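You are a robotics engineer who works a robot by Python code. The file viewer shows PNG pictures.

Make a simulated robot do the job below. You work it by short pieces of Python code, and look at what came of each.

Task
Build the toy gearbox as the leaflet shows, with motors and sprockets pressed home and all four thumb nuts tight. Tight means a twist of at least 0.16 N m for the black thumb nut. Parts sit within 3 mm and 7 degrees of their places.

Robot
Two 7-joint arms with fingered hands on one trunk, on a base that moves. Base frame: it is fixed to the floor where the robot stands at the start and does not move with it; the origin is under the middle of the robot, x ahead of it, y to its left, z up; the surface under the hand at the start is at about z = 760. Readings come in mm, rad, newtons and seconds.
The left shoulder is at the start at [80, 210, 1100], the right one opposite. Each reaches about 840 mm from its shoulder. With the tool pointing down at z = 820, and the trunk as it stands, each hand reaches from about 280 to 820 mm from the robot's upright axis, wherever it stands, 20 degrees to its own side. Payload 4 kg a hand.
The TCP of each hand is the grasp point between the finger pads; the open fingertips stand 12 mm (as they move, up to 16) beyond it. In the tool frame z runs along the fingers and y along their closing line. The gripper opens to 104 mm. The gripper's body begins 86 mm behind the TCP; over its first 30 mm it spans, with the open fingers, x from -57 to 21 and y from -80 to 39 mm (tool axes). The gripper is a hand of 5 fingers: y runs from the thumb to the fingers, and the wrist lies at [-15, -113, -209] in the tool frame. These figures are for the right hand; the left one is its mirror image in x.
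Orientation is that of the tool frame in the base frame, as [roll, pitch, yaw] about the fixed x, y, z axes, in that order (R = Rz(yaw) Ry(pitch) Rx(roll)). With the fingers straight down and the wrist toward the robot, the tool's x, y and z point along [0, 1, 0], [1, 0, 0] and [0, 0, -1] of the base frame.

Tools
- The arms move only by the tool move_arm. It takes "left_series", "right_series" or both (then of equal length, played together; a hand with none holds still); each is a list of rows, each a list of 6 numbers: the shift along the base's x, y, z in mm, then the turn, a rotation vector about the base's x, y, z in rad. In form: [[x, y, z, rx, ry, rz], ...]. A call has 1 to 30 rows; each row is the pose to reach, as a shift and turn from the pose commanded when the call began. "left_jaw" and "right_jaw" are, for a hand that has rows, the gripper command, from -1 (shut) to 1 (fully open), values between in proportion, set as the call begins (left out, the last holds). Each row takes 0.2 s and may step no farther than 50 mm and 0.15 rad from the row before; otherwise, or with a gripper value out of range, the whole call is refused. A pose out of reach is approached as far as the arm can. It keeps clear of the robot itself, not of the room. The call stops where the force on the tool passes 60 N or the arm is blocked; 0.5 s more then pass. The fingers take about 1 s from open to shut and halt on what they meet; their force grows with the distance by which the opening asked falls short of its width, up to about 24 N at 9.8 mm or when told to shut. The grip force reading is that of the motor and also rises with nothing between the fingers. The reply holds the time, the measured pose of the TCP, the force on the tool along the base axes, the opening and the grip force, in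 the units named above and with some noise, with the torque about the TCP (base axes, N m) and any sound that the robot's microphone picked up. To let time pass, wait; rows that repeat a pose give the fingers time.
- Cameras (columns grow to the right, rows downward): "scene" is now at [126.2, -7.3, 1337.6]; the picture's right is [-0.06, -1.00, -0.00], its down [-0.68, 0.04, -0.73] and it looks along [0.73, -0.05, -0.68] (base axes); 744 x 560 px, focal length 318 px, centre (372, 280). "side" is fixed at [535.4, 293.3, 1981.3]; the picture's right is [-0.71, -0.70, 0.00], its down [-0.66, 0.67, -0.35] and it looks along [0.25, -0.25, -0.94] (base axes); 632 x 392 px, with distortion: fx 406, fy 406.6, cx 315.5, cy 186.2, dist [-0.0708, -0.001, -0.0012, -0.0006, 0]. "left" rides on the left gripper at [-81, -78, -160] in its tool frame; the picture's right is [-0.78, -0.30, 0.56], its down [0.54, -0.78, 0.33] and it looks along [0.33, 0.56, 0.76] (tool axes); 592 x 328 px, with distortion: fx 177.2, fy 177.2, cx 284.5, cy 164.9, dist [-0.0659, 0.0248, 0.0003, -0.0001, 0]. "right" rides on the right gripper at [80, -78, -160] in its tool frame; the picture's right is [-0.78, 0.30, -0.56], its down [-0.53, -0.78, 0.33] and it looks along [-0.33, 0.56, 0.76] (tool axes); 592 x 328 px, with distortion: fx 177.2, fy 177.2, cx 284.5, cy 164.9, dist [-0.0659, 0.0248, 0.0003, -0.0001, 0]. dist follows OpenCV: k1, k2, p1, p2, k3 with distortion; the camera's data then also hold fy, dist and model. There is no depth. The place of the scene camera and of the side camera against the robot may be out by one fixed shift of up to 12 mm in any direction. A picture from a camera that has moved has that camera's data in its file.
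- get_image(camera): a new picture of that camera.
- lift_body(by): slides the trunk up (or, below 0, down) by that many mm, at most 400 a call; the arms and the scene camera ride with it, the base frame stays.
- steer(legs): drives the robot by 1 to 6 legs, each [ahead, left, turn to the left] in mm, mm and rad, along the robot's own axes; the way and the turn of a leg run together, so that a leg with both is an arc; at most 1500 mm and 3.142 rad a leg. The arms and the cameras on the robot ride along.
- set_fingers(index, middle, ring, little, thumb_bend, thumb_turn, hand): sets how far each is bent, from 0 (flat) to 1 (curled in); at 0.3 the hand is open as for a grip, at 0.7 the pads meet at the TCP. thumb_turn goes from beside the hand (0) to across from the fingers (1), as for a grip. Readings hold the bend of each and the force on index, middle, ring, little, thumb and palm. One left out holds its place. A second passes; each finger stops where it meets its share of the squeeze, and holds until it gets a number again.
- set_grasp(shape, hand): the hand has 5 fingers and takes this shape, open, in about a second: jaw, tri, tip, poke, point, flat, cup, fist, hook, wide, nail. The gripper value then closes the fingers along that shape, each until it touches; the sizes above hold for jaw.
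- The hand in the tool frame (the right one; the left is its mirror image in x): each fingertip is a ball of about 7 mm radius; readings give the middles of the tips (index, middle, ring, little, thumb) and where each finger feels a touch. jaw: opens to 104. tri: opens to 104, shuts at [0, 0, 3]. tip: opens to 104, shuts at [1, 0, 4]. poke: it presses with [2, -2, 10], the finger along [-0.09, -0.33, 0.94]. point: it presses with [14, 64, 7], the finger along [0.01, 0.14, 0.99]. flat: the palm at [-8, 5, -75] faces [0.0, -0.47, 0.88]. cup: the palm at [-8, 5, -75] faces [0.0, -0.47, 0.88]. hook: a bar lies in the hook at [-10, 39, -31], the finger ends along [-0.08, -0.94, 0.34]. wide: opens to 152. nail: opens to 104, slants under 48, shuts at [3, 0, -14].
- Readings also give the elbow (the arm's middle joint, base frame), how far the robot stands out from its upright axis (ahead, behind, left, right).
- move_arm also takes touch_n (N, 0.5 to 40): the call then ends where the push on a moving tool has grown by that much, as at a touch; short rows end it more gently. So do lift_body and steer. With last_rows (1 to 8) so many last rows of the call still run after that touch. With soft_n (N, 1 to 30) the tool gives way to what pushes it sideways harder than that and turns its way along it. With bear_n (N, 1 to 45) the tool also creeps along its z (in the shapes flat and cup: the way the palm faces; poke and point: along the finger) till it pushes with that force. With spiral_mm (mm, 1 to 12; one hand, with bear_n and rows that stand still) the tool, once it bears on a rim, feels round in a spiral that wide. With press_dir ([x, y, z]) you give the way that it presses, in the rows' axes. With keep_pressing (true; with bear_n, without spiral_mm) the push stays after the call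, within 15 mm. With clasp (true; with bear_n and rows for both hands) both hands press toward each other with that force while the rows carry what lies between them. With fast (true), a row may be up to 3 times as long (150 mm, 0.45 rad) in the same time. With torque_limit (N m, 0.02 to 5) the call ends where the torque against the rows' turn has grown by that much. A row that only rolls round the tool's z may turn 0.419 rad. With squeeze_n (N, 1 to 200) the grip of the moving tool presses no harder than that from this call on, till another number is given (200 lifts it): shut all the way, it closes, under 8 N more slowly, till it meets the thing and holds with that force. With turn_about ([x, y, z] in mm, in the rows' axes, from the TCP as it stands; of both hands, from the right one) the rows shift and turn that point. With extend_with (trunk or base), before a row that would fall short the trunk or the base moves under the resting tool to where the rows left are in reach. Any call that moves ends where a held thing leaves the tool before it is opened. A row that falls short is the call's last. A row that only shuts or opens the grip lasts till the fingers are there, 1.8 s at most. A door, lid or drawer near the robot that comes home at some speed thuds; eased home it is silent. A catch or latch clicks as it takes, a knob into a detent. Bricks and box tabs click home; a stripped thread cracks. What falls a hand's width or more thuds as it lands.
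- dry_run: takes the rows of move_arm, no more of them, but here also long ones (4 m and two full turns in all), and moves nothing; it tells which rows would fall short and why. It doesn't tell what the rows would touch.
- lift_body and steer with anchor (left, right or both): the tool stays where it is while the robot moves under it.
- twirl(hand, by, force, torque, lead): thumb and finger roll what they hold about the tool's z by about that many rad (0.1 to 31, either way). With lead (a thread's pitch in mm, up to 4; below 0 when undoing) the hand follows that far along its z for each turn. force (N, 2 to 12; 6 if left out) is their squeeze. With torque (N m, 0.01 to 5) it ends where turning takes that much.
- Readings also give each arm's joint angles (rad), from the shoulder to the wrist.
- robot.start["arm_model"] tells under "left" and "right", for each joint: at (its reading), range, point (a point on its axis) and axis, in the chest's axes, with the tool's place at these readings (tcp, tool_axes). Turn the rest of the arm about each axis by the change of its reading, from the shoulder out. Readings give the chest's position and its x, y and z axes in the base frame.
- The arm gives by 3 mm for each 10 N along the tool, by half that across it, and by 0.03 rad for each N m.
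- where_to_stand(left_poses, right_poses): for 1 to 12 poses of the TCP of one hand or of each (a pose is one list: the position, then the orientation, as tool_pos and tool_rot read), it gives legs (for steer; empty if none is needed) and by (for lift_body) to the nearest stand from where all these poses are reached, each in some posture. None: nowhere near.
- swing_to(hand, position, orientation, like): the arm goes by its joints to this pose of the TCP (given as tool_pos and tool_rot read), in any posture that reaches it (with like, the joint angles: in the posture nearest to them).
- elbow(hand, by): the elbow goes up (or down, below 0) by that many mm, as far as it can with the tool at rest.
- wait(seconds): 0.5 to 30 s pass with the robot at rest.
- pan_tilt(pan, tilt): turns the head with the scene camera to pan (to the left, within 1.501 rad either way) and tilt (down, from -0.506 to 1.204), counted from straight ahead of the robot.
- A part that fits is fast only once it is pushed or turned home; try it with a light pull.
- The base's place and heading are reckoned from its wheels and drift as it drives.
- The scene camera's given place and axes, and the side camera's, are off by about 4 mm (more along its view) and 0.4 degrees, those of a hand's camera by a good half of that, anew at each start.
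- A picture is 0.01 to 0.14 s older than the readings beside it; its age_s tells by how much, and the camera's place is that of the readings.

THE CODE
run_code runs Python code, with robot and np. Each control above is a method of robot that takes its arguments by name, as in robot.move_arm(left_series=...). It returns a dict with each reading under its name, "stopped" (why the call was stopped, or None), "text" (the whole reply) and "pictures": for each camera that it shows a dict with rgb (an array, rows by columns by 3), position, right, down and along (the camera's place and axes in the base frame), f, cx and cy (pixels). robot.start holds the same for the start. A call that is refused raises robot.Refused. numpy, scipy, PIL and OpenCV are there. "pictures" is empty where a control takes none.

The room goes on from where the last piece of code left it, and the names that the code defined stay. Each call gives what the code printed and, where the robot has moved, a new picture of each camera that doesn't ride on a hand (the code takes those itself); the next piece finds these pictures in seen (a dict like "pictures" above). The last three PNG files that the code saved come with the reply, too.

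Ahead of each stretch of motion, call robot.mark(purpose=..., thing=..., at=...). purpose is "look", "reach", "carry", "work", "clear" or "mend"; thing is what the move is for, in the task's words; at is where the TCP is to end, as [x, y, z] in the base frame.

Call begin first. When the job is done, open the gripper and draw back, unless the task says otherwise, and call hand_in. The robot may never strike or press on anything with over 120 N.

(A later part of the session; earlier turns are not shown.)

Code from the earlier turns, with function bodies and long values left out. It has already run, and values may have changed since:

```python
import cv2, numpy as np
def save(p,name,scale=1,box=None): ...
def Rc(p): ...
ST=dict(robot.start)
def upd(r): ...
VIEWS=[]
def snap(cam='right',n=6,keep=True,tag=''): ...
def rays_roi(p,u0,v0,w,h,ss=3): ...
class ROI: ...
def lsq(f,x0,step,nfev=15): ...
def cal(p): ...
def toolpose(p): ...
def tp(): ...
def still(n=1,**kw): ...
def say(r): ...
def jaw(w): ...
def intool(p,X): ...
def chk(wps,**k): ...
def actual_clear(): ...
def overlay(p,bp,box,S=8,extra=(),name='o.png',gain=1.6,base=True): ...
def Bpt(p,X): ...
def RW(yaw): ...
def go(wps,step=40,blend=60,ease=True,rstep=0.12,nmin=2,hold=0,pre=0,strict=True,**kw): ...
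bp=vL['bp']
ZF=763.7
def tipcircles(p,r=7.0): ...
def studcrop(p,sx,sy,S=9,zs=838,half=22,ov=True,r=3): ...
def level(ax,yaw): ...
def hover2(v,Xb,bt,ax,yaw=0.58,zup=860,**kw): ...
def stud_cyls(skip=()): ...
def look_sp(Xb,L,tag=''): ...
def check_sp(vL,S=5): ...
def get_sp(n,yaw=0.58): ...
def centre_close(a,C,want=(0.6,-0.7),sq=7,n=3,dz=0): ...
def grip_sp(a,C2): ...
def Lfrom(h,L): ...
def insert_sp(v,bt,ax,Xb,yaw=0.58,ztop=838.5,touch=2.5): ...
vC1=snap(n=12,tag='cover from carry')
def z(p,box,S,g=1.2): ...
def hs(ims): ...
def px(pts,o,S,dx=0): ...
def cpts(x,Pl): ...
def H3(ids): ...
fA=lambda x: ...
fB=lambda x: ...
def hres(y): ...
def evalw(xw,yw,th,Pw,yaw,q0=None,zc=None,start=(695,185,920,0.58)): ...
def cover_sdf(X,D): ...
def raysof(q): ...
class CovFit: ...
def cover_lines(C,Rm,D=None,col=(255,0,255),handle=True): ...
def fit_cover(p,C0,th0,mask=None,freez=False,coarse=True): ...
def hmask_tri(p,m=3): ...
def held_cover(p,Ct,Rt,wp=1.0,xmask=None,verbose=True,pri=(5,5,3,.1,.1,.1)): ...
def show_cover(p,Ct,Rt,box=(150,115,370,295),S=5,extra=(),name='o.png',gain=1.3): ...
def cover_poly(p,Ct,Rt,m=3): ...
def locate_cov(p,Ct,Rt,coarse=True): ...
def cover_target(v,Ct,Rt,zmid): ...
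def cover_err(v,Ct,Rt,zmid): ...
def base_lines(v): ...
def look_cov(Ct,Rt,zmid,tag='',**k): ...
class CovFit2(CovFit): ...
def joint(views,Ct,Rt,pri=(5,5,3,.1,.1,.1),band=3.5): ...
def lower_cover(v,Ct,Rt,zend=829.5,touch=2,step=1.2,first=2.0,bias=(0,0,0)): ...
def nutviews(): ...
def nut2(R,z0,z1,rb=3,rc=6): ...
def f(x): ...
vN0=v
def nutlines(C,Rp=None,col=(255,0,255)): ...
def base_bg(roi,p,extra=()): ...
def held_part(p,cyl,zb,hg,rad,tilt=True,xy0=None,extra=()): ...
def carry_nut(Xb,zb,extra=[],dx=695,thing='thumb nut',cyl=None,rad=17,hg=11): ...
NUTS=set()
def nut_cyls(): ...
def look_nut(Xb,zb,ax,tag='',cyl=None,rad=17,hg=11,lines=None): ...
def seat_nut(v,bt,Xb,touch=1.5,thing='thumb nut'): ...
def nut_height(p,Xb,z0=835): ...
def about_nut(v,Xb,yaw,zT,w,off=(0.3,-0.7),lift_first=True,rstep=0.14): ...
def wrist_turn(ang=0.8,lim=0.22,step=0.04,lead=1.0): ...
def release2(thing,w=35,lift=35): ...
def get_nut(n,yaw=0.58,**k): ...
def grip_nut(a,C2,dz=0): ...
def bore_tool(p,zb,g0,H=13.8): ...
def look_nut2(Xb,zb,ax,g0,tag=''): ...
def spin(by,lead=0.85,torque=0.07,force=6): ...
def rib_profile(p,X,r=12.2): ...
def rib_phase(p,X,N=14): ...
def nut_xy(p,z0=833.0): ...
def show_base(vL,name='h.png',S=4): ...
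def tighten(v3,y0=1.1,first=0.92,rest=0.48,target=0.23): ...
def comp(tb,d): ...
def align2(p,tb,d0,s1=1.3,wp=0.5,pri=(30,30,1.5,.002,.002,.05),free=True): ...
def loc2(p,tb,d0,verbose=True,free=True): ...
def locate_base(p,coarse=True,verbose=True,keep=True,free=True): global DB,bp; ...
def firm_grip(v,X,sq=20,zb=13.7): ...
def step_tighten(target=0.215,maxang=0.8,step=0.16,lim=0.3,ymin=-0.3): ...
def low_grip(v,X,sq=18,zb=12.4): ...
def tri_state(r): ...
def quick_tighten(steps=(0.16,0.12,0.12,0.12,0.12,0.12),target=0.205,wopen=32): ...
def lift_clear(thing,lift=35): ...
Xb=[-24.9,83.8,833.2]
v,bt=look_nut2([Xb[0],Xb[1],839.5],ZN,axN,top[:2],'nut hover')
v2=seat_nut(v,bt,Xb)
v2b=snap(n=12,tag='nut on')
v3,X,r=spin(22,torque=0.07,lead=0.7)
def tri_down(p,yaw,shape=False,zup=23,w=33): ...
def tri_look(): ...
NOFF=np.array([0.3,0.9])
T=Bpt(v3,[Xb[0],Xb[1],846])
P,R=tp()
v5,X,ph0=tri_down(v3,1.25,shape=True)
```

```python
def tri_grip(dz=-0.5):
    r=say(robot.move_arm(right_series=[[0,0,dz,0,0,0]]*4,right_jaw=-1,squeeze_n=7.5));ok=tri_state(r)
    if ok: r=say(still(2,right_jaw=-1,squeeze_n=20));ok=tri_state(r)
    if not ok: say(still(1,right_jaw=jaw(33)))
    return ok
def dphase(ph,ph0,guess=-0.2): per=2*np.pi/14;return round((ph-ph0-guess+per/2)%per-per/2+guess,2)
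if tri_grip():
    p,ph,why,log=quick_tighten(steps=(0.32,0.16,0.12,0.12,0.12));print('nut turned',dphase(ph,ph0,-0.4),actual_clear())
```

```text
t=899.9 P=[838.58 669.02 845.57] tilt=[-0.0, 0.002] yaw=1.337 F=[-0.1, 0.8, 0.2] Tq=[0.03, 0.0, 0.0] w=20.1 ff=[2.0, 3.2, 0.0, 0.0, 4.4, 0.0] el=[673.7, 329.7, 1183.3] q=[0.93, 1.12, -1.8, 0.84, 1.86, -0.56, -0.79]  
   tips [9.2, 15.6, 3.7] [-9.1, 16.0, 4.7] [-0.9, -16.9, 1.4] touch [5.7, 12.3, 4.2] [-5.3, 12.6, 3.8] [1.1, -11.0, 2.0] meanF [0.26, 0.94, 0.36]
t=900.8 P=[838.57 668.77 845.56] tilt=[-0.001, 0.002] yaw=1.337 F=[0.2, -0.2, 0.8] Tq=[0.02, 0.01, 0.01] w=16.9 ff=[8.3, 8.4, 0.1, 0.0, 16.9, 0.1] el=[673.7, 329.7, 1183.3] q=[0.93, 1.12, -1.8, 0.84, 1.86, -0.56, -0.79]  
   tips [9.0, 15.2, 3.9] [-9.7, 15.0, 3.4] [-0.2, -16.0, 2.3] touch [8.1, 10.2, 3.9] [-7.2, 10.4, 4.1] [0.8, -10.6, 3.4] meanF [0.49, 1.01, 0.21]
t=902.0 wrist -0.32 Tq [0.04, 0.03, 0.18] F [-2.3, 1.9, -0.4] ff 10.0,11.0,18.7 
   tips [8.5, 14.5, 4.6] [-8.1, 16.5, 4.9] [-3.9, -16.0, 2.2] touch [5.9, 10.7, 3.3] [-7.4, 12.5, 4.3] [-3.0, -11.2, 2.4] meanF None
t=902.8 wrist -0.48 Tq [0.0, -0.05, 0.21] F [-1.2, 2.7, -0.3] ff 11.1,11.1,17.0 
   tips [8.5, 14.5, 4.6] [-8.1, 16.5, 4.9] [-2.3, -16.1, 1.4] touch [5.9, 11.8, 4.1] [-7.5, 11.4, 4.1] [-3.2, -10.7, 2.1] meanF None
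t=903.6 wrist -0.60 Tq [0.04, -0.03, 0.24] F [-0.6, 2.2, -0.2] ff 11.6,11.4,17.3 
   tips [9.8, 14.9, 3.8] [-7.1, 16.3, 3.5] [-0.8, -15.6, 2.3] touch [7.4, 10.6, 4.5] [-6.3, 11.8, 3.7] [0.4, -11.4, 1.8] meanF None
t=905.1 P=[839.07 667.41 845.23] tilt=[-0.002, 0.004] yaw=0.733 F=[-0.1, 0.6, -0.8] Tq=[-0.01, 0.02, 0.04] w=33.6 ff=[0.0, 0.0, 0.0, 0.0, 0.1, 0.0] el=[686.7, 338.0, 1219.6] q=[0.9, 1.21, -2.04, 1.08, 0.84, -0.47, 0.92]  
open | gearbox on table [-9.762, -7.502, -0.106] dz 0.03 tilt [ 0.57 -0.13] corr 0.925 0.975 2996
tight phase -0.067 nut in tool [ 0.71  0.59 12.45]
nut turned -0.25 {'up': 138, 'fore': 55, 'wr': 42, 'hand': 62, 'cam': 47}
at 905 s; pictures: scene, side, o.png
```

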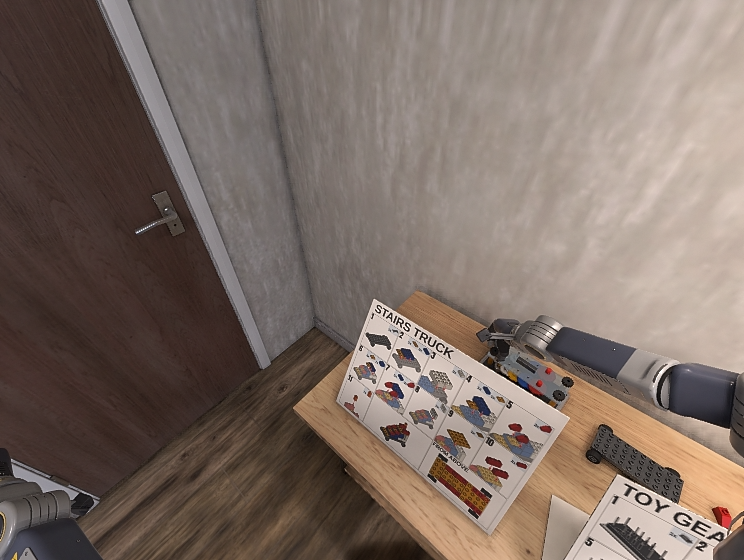

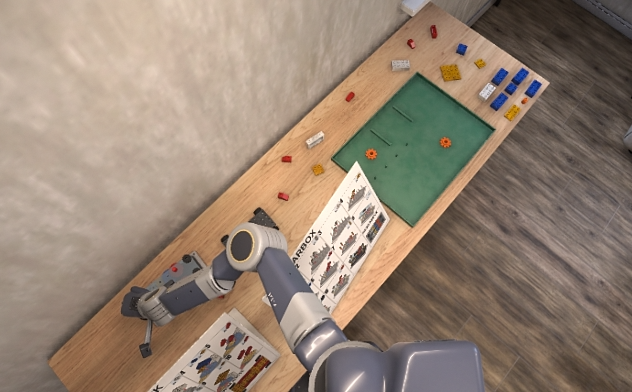

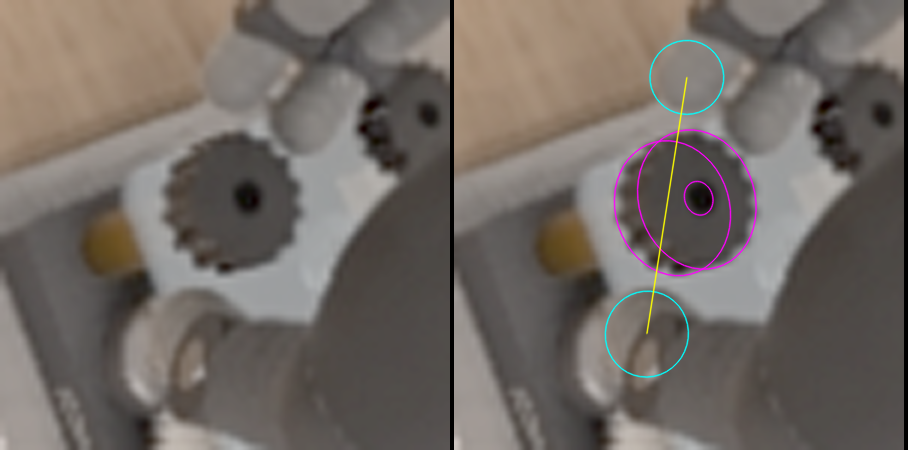

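```python
NUTS.add((-1,1));NUTS.discard((1,1));Xb=[24.9,83.8,833.2]
v5,X,ph0=tri_down(p,0.7,shape=False,zup=19)
t=intool(v5,X);assert np.linalg.norm(t[:2]-NOFF)<2.2
if tri_grip(dz=float(np.clip(13.1-t[2],-1.2,0.8))):
    p,ph,why,log=quick_tighten(steps=(0.32,0.12,0.12,0.12,0.12));print('nut turned',dphase(ph,ph0,-0.17),actual_clear())
NUTS.add((1,1))
```

```text
minclear 46 wr row 0/6; end q [ 0.84  1.26 -2.04  0.87  1.35 -0.4   0.41] elbow [ 690.06  355.07 1232.  ]
t=906.7 P=[887.54 668.99 863.94] tilt=[0.001, -0.002] yaw=0.793 F=[0.7, -0.2, 0.3] Tq=[-0.01, 0.0, 0.01] w=33.7 ff=[0.0, 0.1, 0.1, 0.0, 0.0, 0.0] el=[690.3, 355.7, 1232.6] q=[0.84, 1.27, -2.04, 0.88, 1.33, -0.39, 0.42]  
{'up': 156, 'fore': 99, 'wr': 97, 'hand': 117, 'cam': 92}
tri above | gearbox on table [-9.021, -7.353, -0.103] dz 0.2 tilt [-1.16 -0.87] corr 0.944 0.98 2421
nut in tool [ 0.25  0.36 31.13] [0.09 0.06 0.  ] [9.1, 23.4, 3.9] [-0.7, -23.8, 3.0]
t=908.4 P=[886.3  668.43 846.38] tilt=[-0.0, 0.0] yaw=0.794 F=[0.3, 0.1, 1.2] Tq=[-0.01, -0.01, 0.03] w=33.7 ff=[0.0, 0.0, 0.0, 0.0, 0.0, 0.0] el=[687.1, 360.1, 1222.3] q=[0.82, 1.24, -2.07, 0.84, 1.35, -0.36, 0.41]  
regrip | gearbox on table [-9.016, -7.368, -0.103] dz 0.24 tilt [ 0.62 -0.48] corr 0.955 0.981 2327
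nut in tool [-0.02  2.06 13.38] phase 0.279 [0.14 0.03 0.  ] {'up': 148, 'fore': 89, 'wr': 93, 'hand': 113, 'cam': 93}
t=910.3 P=[887.06 670.49 846.79] tilt=[0.001, 0.002] yaw=0.792 F=[1.0, 1.1, -0.4] Tq=[0.03, 0.0, -0.01] w=21.1 ff=[2.1, 0.5, 0.1, 0.0, 2.0, 0.0] el=[687.1, 360.1, 1222.3] q=[0.82, 1.24, -2.07, 0.84, 1.35, -0.36, 0.41]  
   tips [8.5, 15.4, 4.6] [-8.4, 19.2, 2.8] [0.6, -17.4, 2.1] touch [6.1, 11.3, 3.9] [-6.3, 12.9, 3.3] [-1.2, -9.5, 2.1] meanF [0.81, 0.98, 0.39]
t=911.8 P=[886.91 670.18 846.67] tilt=[0.001, 0.002] yaw=0.793 F=[0.6, -0.1, -0.1] Tq=[0.0, 0.01, 0.02] w=33.1 ff=[0.0, 0.0, 0.1, 0.0, 0.0, 0.1] el=[687.1, 360.1, 1222.3] q=[0.82, 1.24, -2.07, 0.84, 1.35, -0.36, 0.41]
at 912 s; pictures: scene, side, o.png
```

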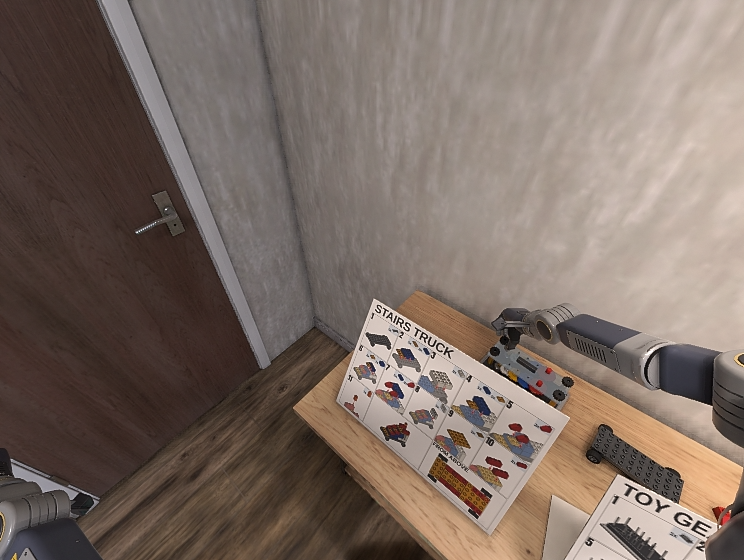

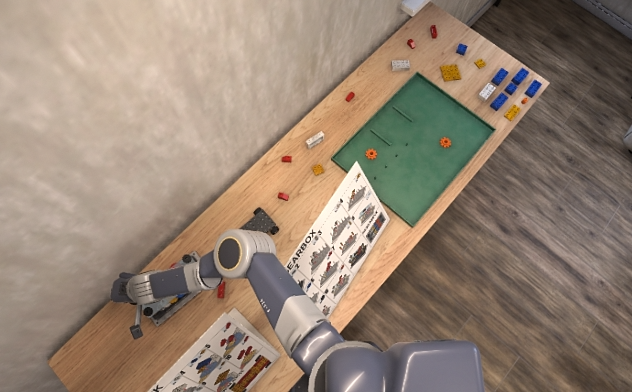

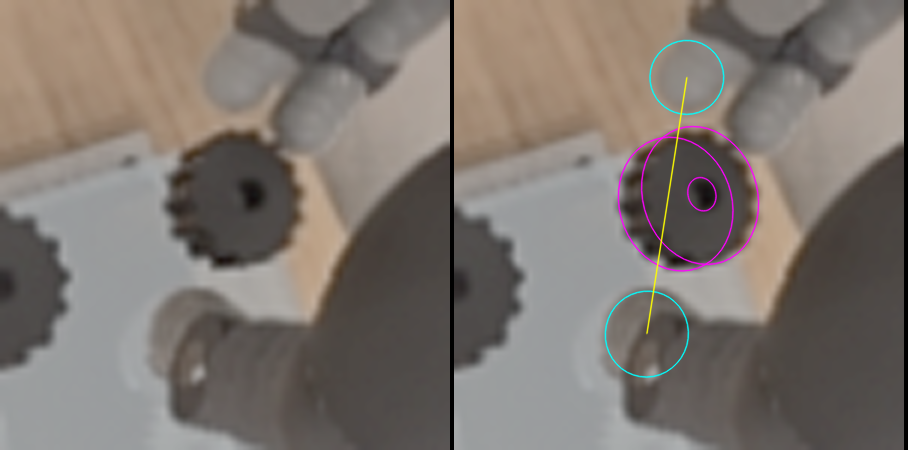

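```python
def tri_grip(dz=0):
    r=say(robot.move_arm(right_series=[[0,0,dz,0,0,0]]*4,right_jaw=-1,squeeze_n=7.5));tri_state(r);ft=r['right_fingertips'];ok=abs(ft[4][0])<4 and ft[4][1]<-12
    if ok: r=say(still(3,right_jaw=-1,squeeze_n=20));ok=tri_state(r)
    if not ok: say(still(1,right_jaw=jaw(33)))
    return ok
NUTS.discard((1,1))
if tri_grip(-0.3):
    p,ph,why,log=quick_tighten(steps=(0.32,0.12,0.12,0.12,0.12));print('nut turned',dphase(ph,ph0,-0.17),actual_clear())
NUTS.add((1,1))
```

```text
t=913.9 P=[887.29 670.66 846.92] tilt=[0.001, 0.003] yaw=0.793 F=[0.8, 1.4, 1.1] Tq=[0.02, -0.01, 0.02] w=18.5 ff=[2.7, 2.4, 0.0, 0.0, 3.1, 0.0] el=[688.1, 361.9, 1224.7] q=[0.82, 1.24, -2.07, 0.84, 1.35, -0.36, 0.41]  
   tips [9.0, 14.2, 3.8] [-9.3, 16.7, 4.7] [0.0, -16.3, 3.6] touch [5.3, 10.4, 4.5] [-6.2, 13.0, 3.8] [-1.0, -10.9, 3.1] meanF [1.07, 1.28, 0.37]
t=915.0 P=[886.8  670.43 846.52] tilt=[0.001, 0.003] yaw=0.793 F=[-0.3, 1.4, 0.6] Tq=[-0.01, 0.03, 0.04] w=17.4 ff=[7.9, 7.8, 0.1, 0.1, 14.5, 0.1] el=[688.5, 361.2, 1222.0] q=[0.82, 1.24, -2.07, 0.84, 1.35, -0.36, 0.41]  
   tips [9.0, 14.2, 3.8] [-10.0, 17.2, 4.6] [0.5, -14.6, 1.5] touch [5.1, 10.4, 3.6] [-7.3, 13.9, 4.2] [0.1, -10.5, 1.8] meanF [0.63, 1.63, 0.38]
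t=916.3 wrist -0.32 Tq [0.03, 0.01, 0.2] F [-0.5, 4.2, 0.8] ff 10.4,10.7,17.0 
   tips [9.8, 13.1, 2.7] [-7.6, 17.4, 3.6] [-4.7, -15.3, 1.4] touch [5.7, 9.6, 2.8] [-6.3, 13.5, 3.6] [-3.4, -10.1, 1.9] meanF None
t=918.7 P=[885.36 670.65 847.98] tilt=[0.005, 0.004] yaw=0.479 F=[-0.6, -0.8, 0.0] Tq=[-0.01, 0.0, -0.01] w=33.9 ff=[0.1, 0.0, 0.1, 0.1, 0.0, 0.1] el=[688.8, 371.1, 1222.6] q=[0.78, 1.23, -2.04, 0.89, 0.87, -0.55, 1.13]  
open | gearbox on table [-8.992, -7.614, -0.103] dz 1.57 tilt [ 2.64 -2.8 ] corr 0.921 0.968 2454
creep phase 0.277 nut in tool [-2.26  1.7  13.41]
nut turned -0.0 {'up': 144, 'fore': 76, 'wr': 71, 'hand': 91, 'cam': 103}
at 919 s; pictures: scene, side, o.png
```

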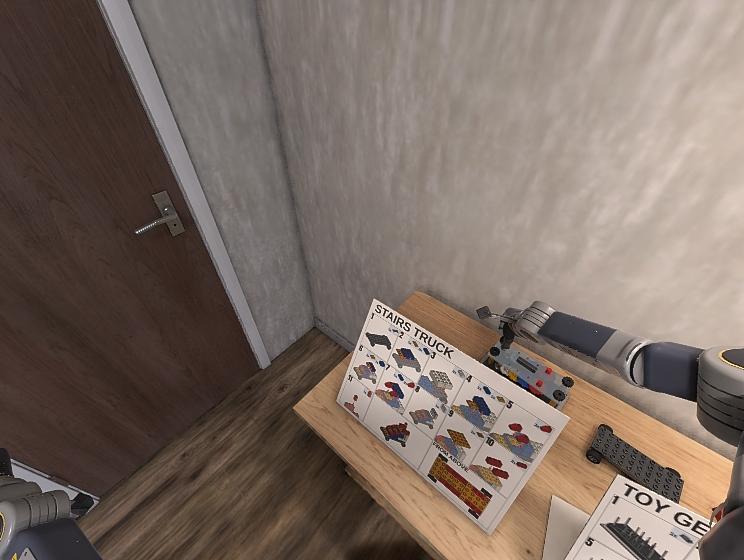

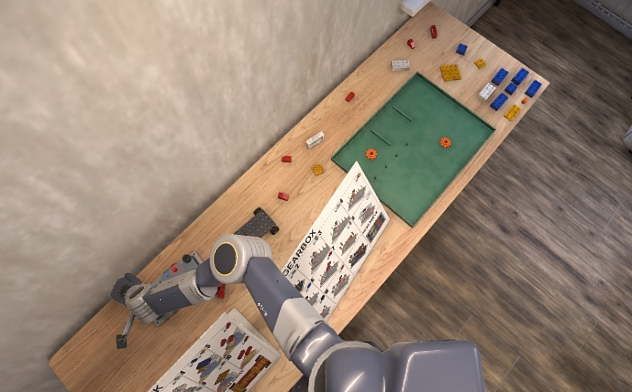

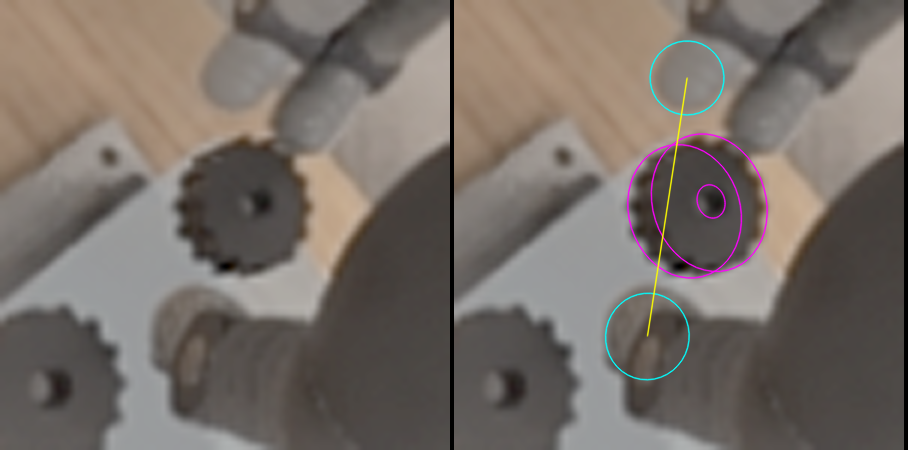

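```python
vL=lift_clear('thumb nut');show_base(vL)
save(hs([z(vN0,(280,285,335,328),8,1.2),z(vN0,(282,110,316,144),9,1.2),z(VIEWS[28],(175,178,230,228),7,1.2)]),'o.png')
save(hs([z(VIEWS[137],(238,112,270,144),10,1.2),z(vC1,(120,200,168,242),8,1.2),z(VIEWS[28],(215,35,250,68),10,1.2),z(VIEWS[46],(315,78,345,108),10,1.2)]),'r.png')
```

```text
minclear 76 wr row 0/5; end q [ 0.89  1.4  -2.04  1.13  1.05 -0.57  0.89] elbow [ 697.77  341.41 1271.29]
t=920.2 P=[864.51 671.57 919.42] tilt=[0.0, -0.011] yaw=0.659 F=[-0.2, -0.9, 0.1] Tq=[-0.01, -0.01, -0.02] w=33.8 ff=[0.0, 0.0, 0.1, 0.0, 0.0, 0.0] el=[698.3, 337.6, 1270.8] q=[0.9, 1.41, -2.03, 1.16, 1.03, -0.59, 0.92]  
{'up': 194, 'fore': 115, 'wr': 98, 'hand': 116, 'cam': 88}
left | gearbox on table [-9.321, -7.72, -0.104] dz 1.14 tilt [ 0.74 -1.54] corr 0.916 0.97 3219
at 920 s; pictures: scene, side, h.png, o.png, r.png
```

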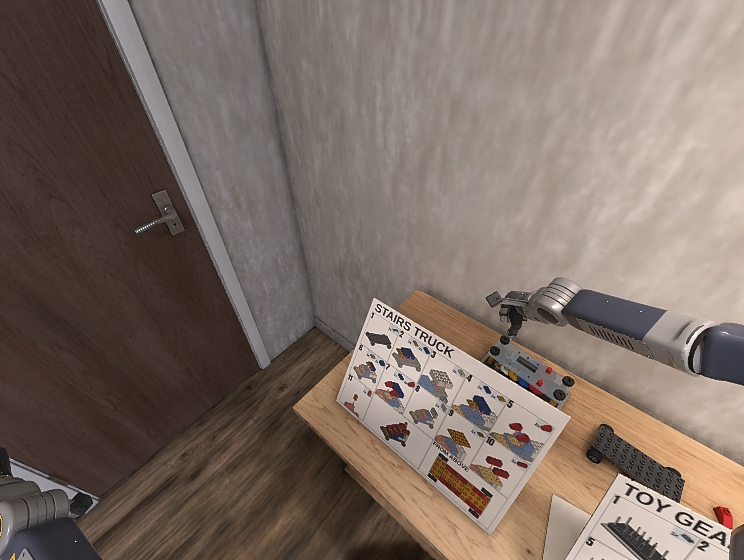

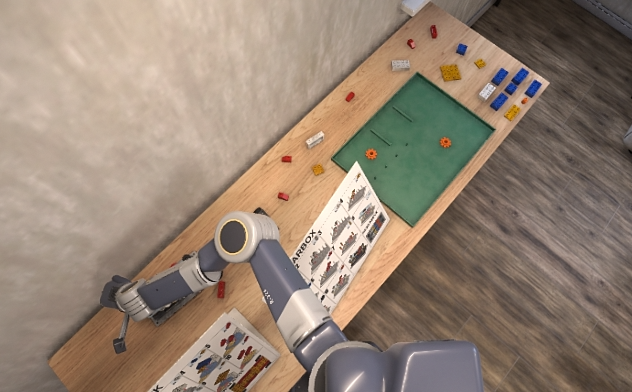

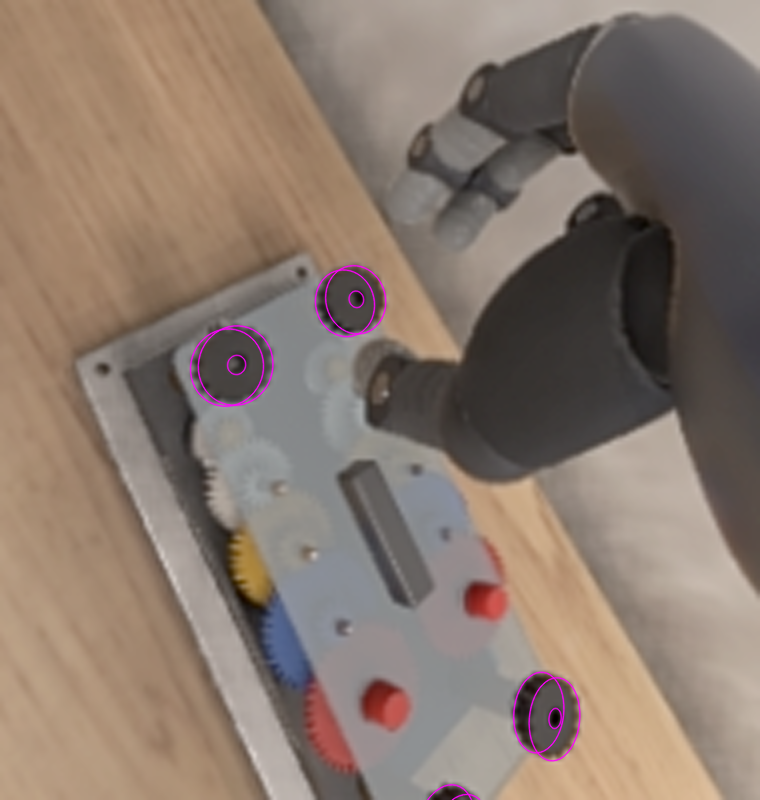

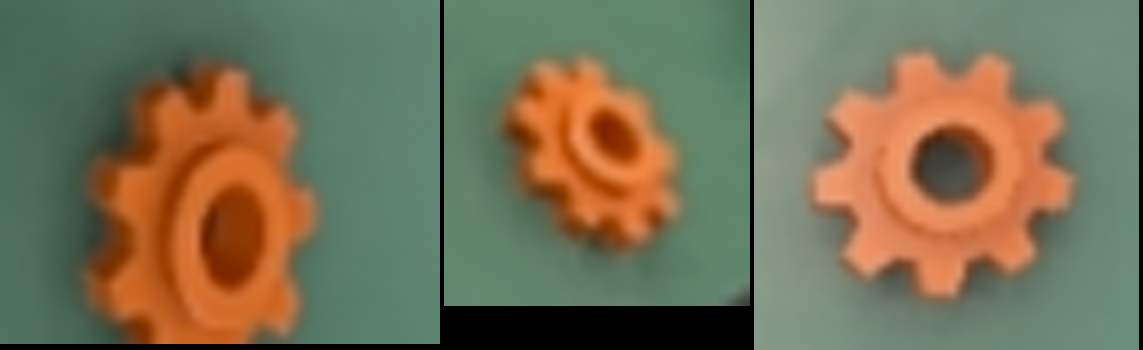

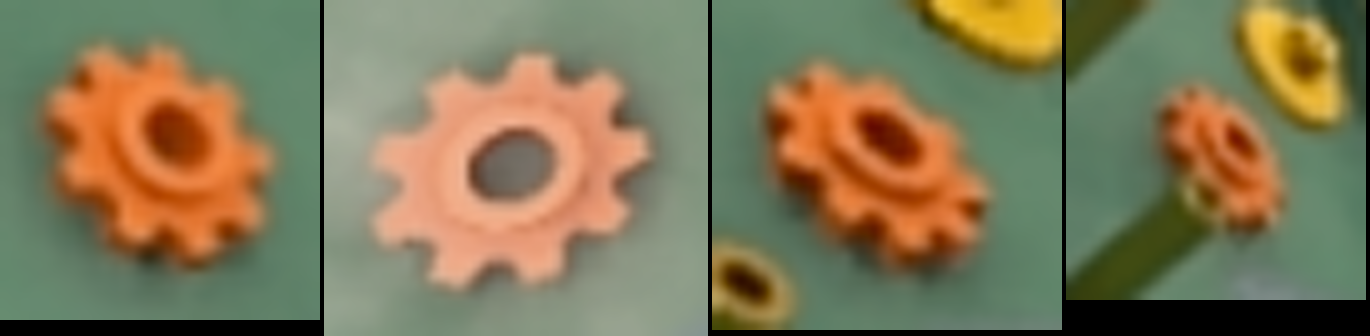

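```python
for i,v in enumerate(VIEWS):
    if v.get('cam')!='right': continue
    out=[]
    for k in ('k1','k2'):
        try:
            # approximate: W2O under that view's odo unknown -> use orange detection
            pass
        except: pass
    rgb=v['rgb'].astype(float);m=(rgb[...,0]>110)&(rgb[...,1]>0.38*rgb[...,0])&(rgb[...,1]<0.62*rgb[...,0])&(rgb[...,2]<0.33*rgb[...,0])
    n,lab,st,ce=cv2.connectedComponentsWithStats(m.astype(np.uint8))
    big=[(int(st[j,4]),tuple(np.round(ce[j]).astype(int))) for j in range(1,n) if st[j,4]>250]
    if big: print(i,v['tag'],big)
```

```text
28 w1 hover [(355, (np.int64(206), np.int64(203)))]
29 pre [(527, (np.int64(208), np.int64(194)))]
30  [(528, (np.int64(209), np.int64(195)))]
31 held [(559, (np.int64(209), np.int64(195)))]
32  [(585, (np.int64(210), np.int64(193)))]
55 y1 hover [(777, (np.int64(251), np.int64(270)))]
56 down [(998, (np.int64(262), np.int64(275)))]
57 held [(987, (np.int64(262), np.int64(275)))]
58 held [(982, (np.int64(262), np.int64(275)))]
65 y2 hover [(290, (np.int64(273), np.int64(264)))]
66 down [(305, (np.int64(283), np.int64(270)))]
67 held [(310, (np.int64(284), np.int64(271)))]
82 down [(363, (np.int64(166), np.int64(126)))]
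83  [(400, (np.int64(166), np.int64(127)))]
84  [(462, (np.int64(165), np.int64(125)))]
85 held [(439, (np.int64(164), np.int64(124)))]
100 r2 hover [(395, (np.int64(223), np.int64(136)))]
101 down [(504, (np.int64(227), np.int64(118)))]
102 held [(511, (np.int64(227), np.int64(118)))]
113 pre [(268, (np.int64(67), np.int64(137)))]
114 held [(252, (np.int64(73), np.int64(137)))]
121 pre [(397, (np.int64(20), np.int64(47))), (328, (np.int64(13), np.int64(75)))]
122 held [(302, (np.int64(10), np.int64(47)))]
128 s3 hover [(260, (np.int64(16), np.int64(17))), (268, (np.int64(266), np.int64(156)))]
129 pre [(300, (np.int64(280), np.int64(146)))]
130 held [(314, (np.int64(278), np.int64(146)))]
137 s4 hover [(252, (np.int64(253), np.int64(127))), (378, (np.int64(239), np.int64(320)))]
139 pre [(301, (np.int64(260), np.int64(114)))]
140 held [(298, (np.int64(260), np.int64(114)))]
149 cover hover [(883, (np.int64(144), np.int64(157)))]
150 cover down [(1180, (np.int64(141), np.int64(149)))]
151 cover held [(1182, (np.int64(141), np.int64(150)))]
158 n3 hover [(497, (np.int64(305), np.int64(312)))]
159 pre [(381, (np.int64(318), np.int64(315)))]
160 held [(366, (np.int64(319), np.int64(315)))]
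210 thumb nut carried [(252, (np.int64(181), np.int64(321)))]
at 920 s; pictures: none, as the robot has not moved
```

```python
def zc(v,c,h,S,g=1.3):
    H,W=v['rgb'].shape[:2];im=np.pad(v['rgb'],((h,h),(h,h),(0,0)));u,w=c
    a=im[w:w+2*h,u:u+2*h];return cv2.resize(np.clip(255*(a/255.)**(1/g),0,255).astype(np.uint8),None,fx=S,fy=S,interpolation=cv2.INTER_CUBIC)
row1=np.hstack([zc(VIEWS[32],(210,193),28,8),zc(VIEWS[56],(262,275),28,8),zc(VIEWS[150],(141,149),28,8)])
row2=np.hstack([zc(VIEWS[101],(227,118),28,8),zc(VIEWS[84],(165,125),28,8),zc(VIEWS[130],(278,146),28,8)])
save(np.vstack([row1,row2]),'a.png')
save(cv2.resize(VIEWS[150]['rgb'],None,fx=2.4,fy=2.4,interpolation=cv2.INTER_CUBIC),'b.png')
s=snap('scene',n=8,keep=False);save(cv2.resize(s['rgb'],None,fx=2,fy=2,interpolation=cv2.INTER_CUBIC),'c.png')
```

```text
at 920 s; pictures: a.png, b.png, c.png
```

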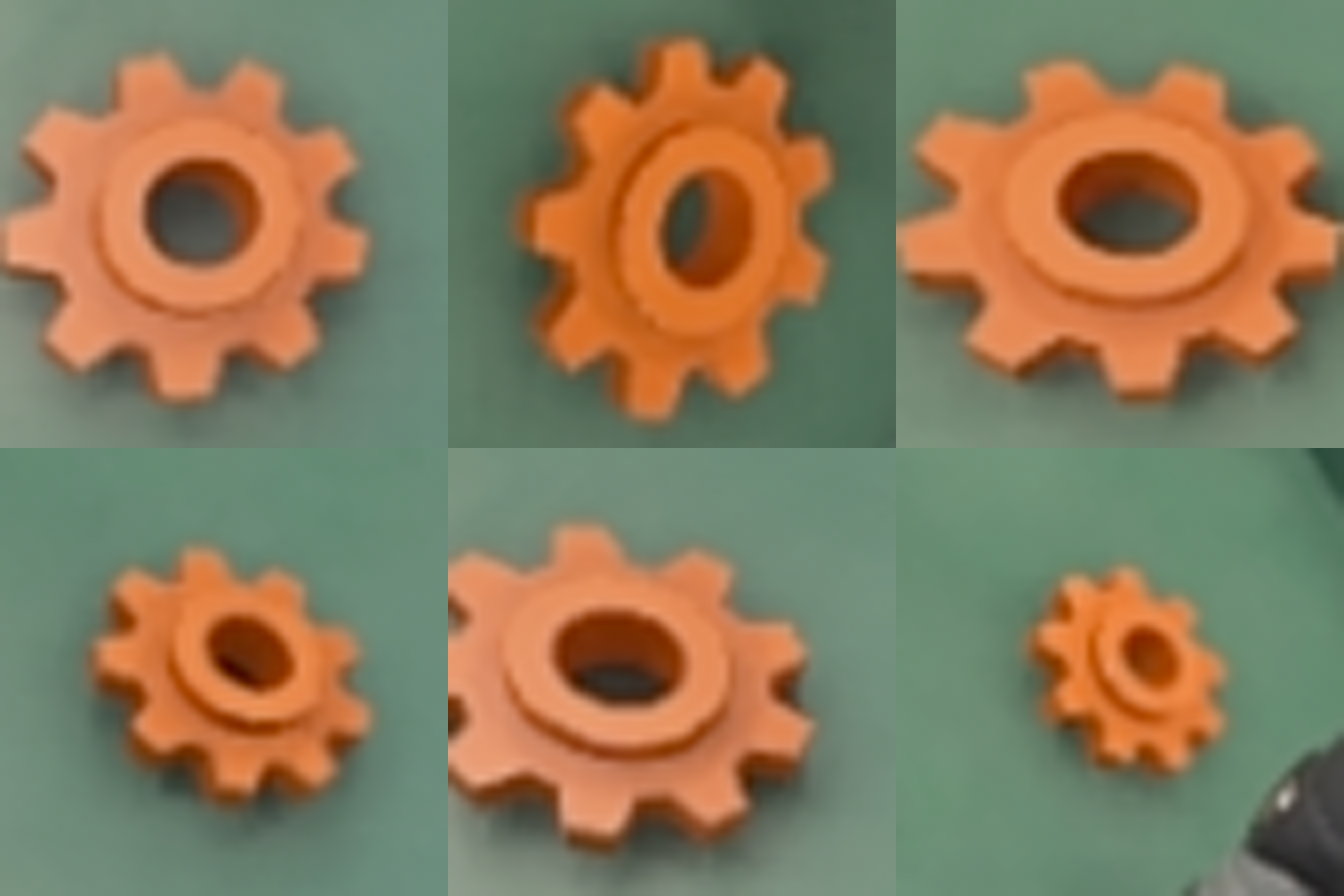

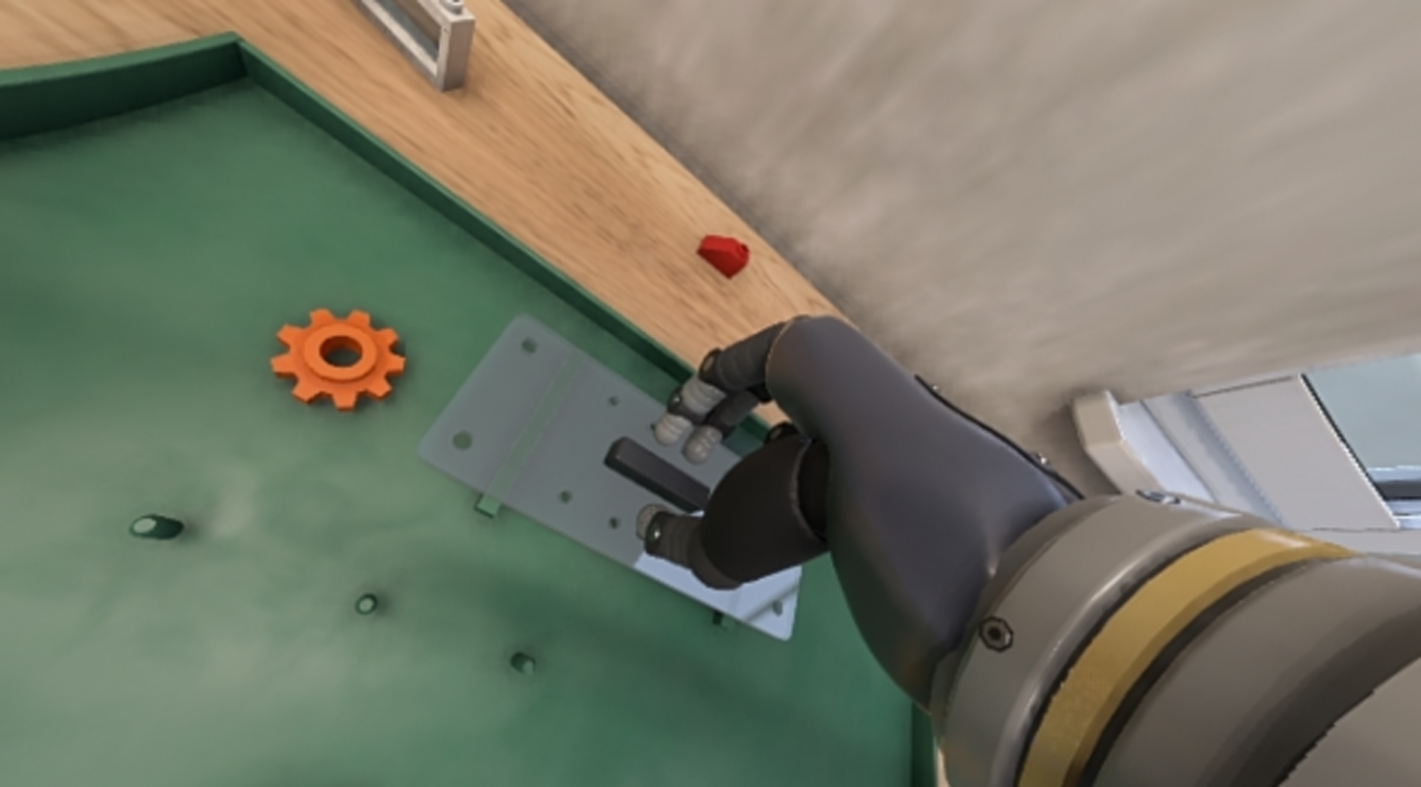

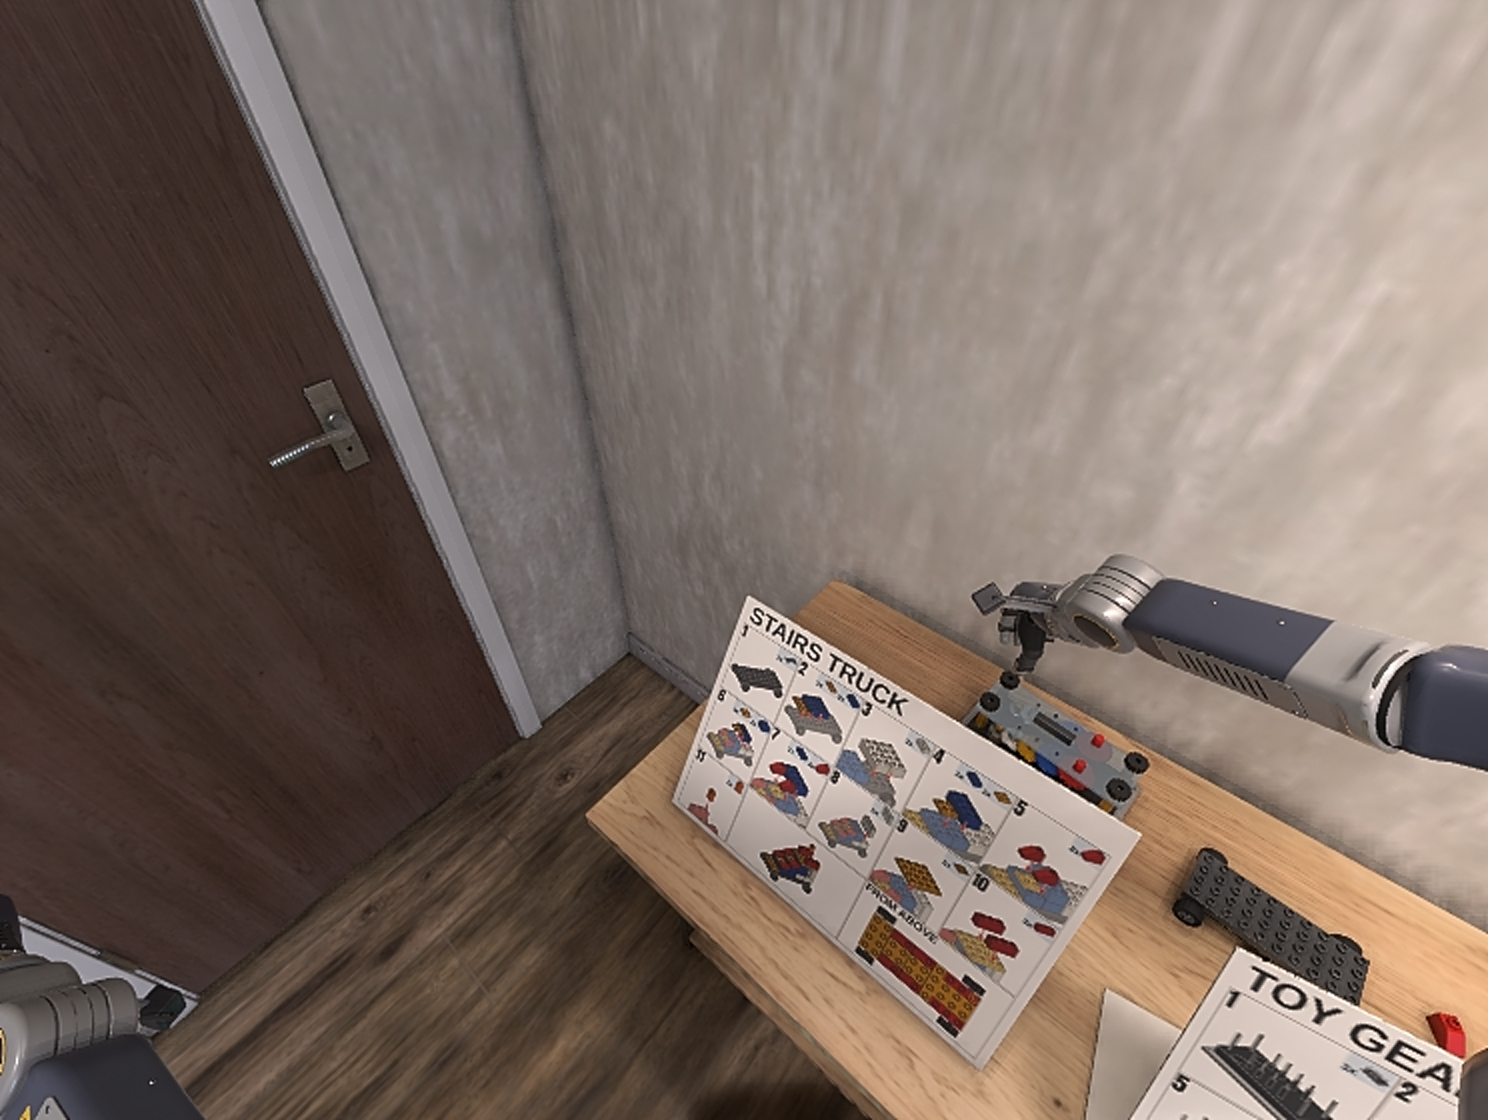

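```python
def sp_in(x,y,S,ph):
    r=np.hypot(x,y);a=(np.arctan2(y,x)-ph+np.pi/9)%(2*np.pi/9)-np.pi/9;u=r*np.cos(a);w=np.abs(r*np.sin(a))
    hw=S['wt']+(S['R']-u)*(S['wr']-S['wt'])/(S['R']-S['Rr'])
    return (r<S['Rr'])|((u<S['R'])&(w<hw))
def cast_sp(o,d,S,ph):
    at=lambda z:(o[0]+d[:,0]*(z-o[2])/d[:,2],o[1]+d[:,1]*(z-o[2])/d[:,2])
    lab=np.zeros(len(d),int);H=S['t']+S['hh']
    x,y=at(H);r=np.hypot(x,y);lab[(r<S['rh'])&(r>=S['rb'])]=21;bore=r<S['rb']
    x0,y0=at(0);thru=bore&(np.hypot(x0,y0)<S['rb']);lab[bore]=31;lab[thru]=41
    for z_ in np.linspace(H,S['t'],4)[1:]:
        x,y=at(z_);lab[(lab==0)&(np.hypot(x,y)<S['rh'])]=51
    x,y=at(S['t']);lab[(lab==0)&sp_in(x,y,S,ph)]=11
    for z_ in np.linspace(S['t'],0,6)[1:]:
        x,y=at(z_);lab[(lab==0)&sp_in(x,y,S,ph)]=61
    return lab
def sp_resid(s,S,C,ph,Rp=None,ret=False):
    o=np.array(s.p['position'])-C;d=s.dc@Rc(s.p)
    if Rp is not None: o=Rp.T@o;d=d@Rp
    lab=cast_sp(o,d,S,ph);bg=s.down((lab==0).astype(np.float32));X,Y=np.meshgrid(np.linspace(-1,1,s.w),np.linspace(-1,1,s.h));cols=[]
    if hasattr(s,'bgl'): cols+=[s.down(((lab==0)&b).astype(np.float32)) for b in s.bgl]+[bg*X,bg*Y]
    else: cols+=[bg,bg*X,bg*Y,bg*X*X,bg*Y*Y,bg*X*Y,bg*cv2.GaussianBlur(1-bg,(0,0),3)]
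    for L in (11,21,31,41,51,61): cols.append(s.down((lab==L).astype(np.float32)))
    A=np.stack([c.ravel() for c in cols],1).astype(float);w=s.w_.ravel()[:,None];y=s.img.reshape(-1,3)
    Aw=A*w;co=np.linalg.solve(Aw.T@Aw+1e-3*np.eye(A.shape[1]),Aw.T@(y*w));syn=A@co
    if ret: return syn.reshape(s.h,s.w,3)
    return ((syn-y)*w).ravel()
def pix2z(p,uv,z_):
    q=cal(p);d=rays_roi(q,int(uv[0]),int(uv[1]),1,1,1)@Rc(q);d=d[0];return q['position']+d*(z_-q['position'][2])/d[2]
SP=dict(R=20,Rr=15,wt=2.3,wr=3.8,t=5,hh=3,rh=11,rb=6.1)
IT=[]
for i,uv in [(32,(210,193)),(56,(262,275)),(150,(141,149)),(101,(227,118)),(84,(165,125))]:
    v=VIEWS[i];C=pix2z(v,uv,ZF+5);C[2]=ZF;roi=ROI(cal(v),C+[0,0,4],25,ss=4)
    best=min((np.sum(sp_resid(roi,SP,C,ph)**2),ph) for ph in np.arange(0,0.69,0.07))
    x,e=lsq(lambda x:sp_resid(roi,SP,np.r_[x[:2],ZF],x[2]),[C[0],C[1],best[1]],[.3,.3,.02]);IT.append([roi,x]);print(i,x,e,cal(v)['position'])
keys=list(SP)
for it in range(4):
    def f(y):
        S=dict(zip(keys,y));return np.concatenate([sp_resid(roi,S,np.r_[x[:2],ZF],x[2]) for roi,x in IT])
    y,e=lsq(f,[SP[k] for k in keys],0.3,6);SP=dict(zip(keys,y));print({k:round(v,2) for k,v in SP.items()},e)
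    for t_ in IT:
        t_[1],e=lsq(lambda x:sp_resid(t_[0],SP,np.r_[x[:2],ZF],x[2]),t_[1],[.3,.3,.02])
ims=[]
for roi,x in IT:
    S_=260/roi.h;rs=lambda a:cv2.resize(np.clip(a,0,255).astype(np.uint8),None,fx=S_,fy=S_,interpolation=cv2.INTER_CUBIC)
    ims.append(np.vstack([rs(roi.img),rs(sp_resid(roi,SP,np.r_[x[:2],ZF],x[2],ret=True))]));print(x)
save(np.hstack([np.pad(i,((0,524-i.shape[0]),(0,4),(0,0))) for i in ims]),'a.png')
```

```text
32 [ 648.29 -437.86    0.68] 8.77923725350497 [ 603.66 -454.53  937.16]
56 [ 798.9  -238.14    0.35] 7.399704743147025 [ 745.57 -161.69  936.27]
150 [ 814.38 -168.55    0.41] 8.218669962366414 [ 762.42 -228.24  946.9 ]
101 [ 661.22 -413.13    0.04] 9.259082040496725 [ 558.5  -498.64  938.68]
84 [ 648.21 -428.37    0.71] 11.527170392252124 [ 613.49 -519.9   937.68]
{'R': np.float64(19.65), 'Rr': np.float64(14.99), 'wt': np.float64(2.51), 'wr': np.float64(3.81), 't': np.float64(4.49), 'hh': np.float64(4.2), 'rh': np.float64(10.9), 'rb': np.float64(6.17)} 8.410931305557892
{'R': np.float64(19.65), 'Rr': np.float64(14.99), 'wt': np.float64(2.51), 'wr': np.float64(3.81), 't': np.float64(4.49), 'hh': np.float64(4.2), 'rh': np.float64(10.9), 'rb': np.float64(6.17)} 8.381209965155982
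{'R': np.float64(19.65), 'Rr': np.float64(14.99), 'wt': np.float64(2.51), 'wr': np.float64(3.81), 't': np.float64(4.49), 'hh': np.float64(4.2), 'rh': np.float64(10.9), 'rb': np.float64(6.17)} 8.381177170179837
{'R': np.float64(19.65), 'Rr': np.float64(14.99), 'wt': np.float64(2.51), 'wr': np.float64(3.81), 't': np.float64(4.49), 'hh': np.float64(4.2), 'rh': np.float64(10.9), 'rb': np.float64(6.17)} 8.381090186956392
[ 648.25 -437.9     0.68]
[ 798.93 -238.18    0.35]
[ 814.35 -168.57    0.41]
[ 661.17 -413.15    0.03]
[ 648.18 -428.44    0.71]
at 920 s; pictures: a.png
```

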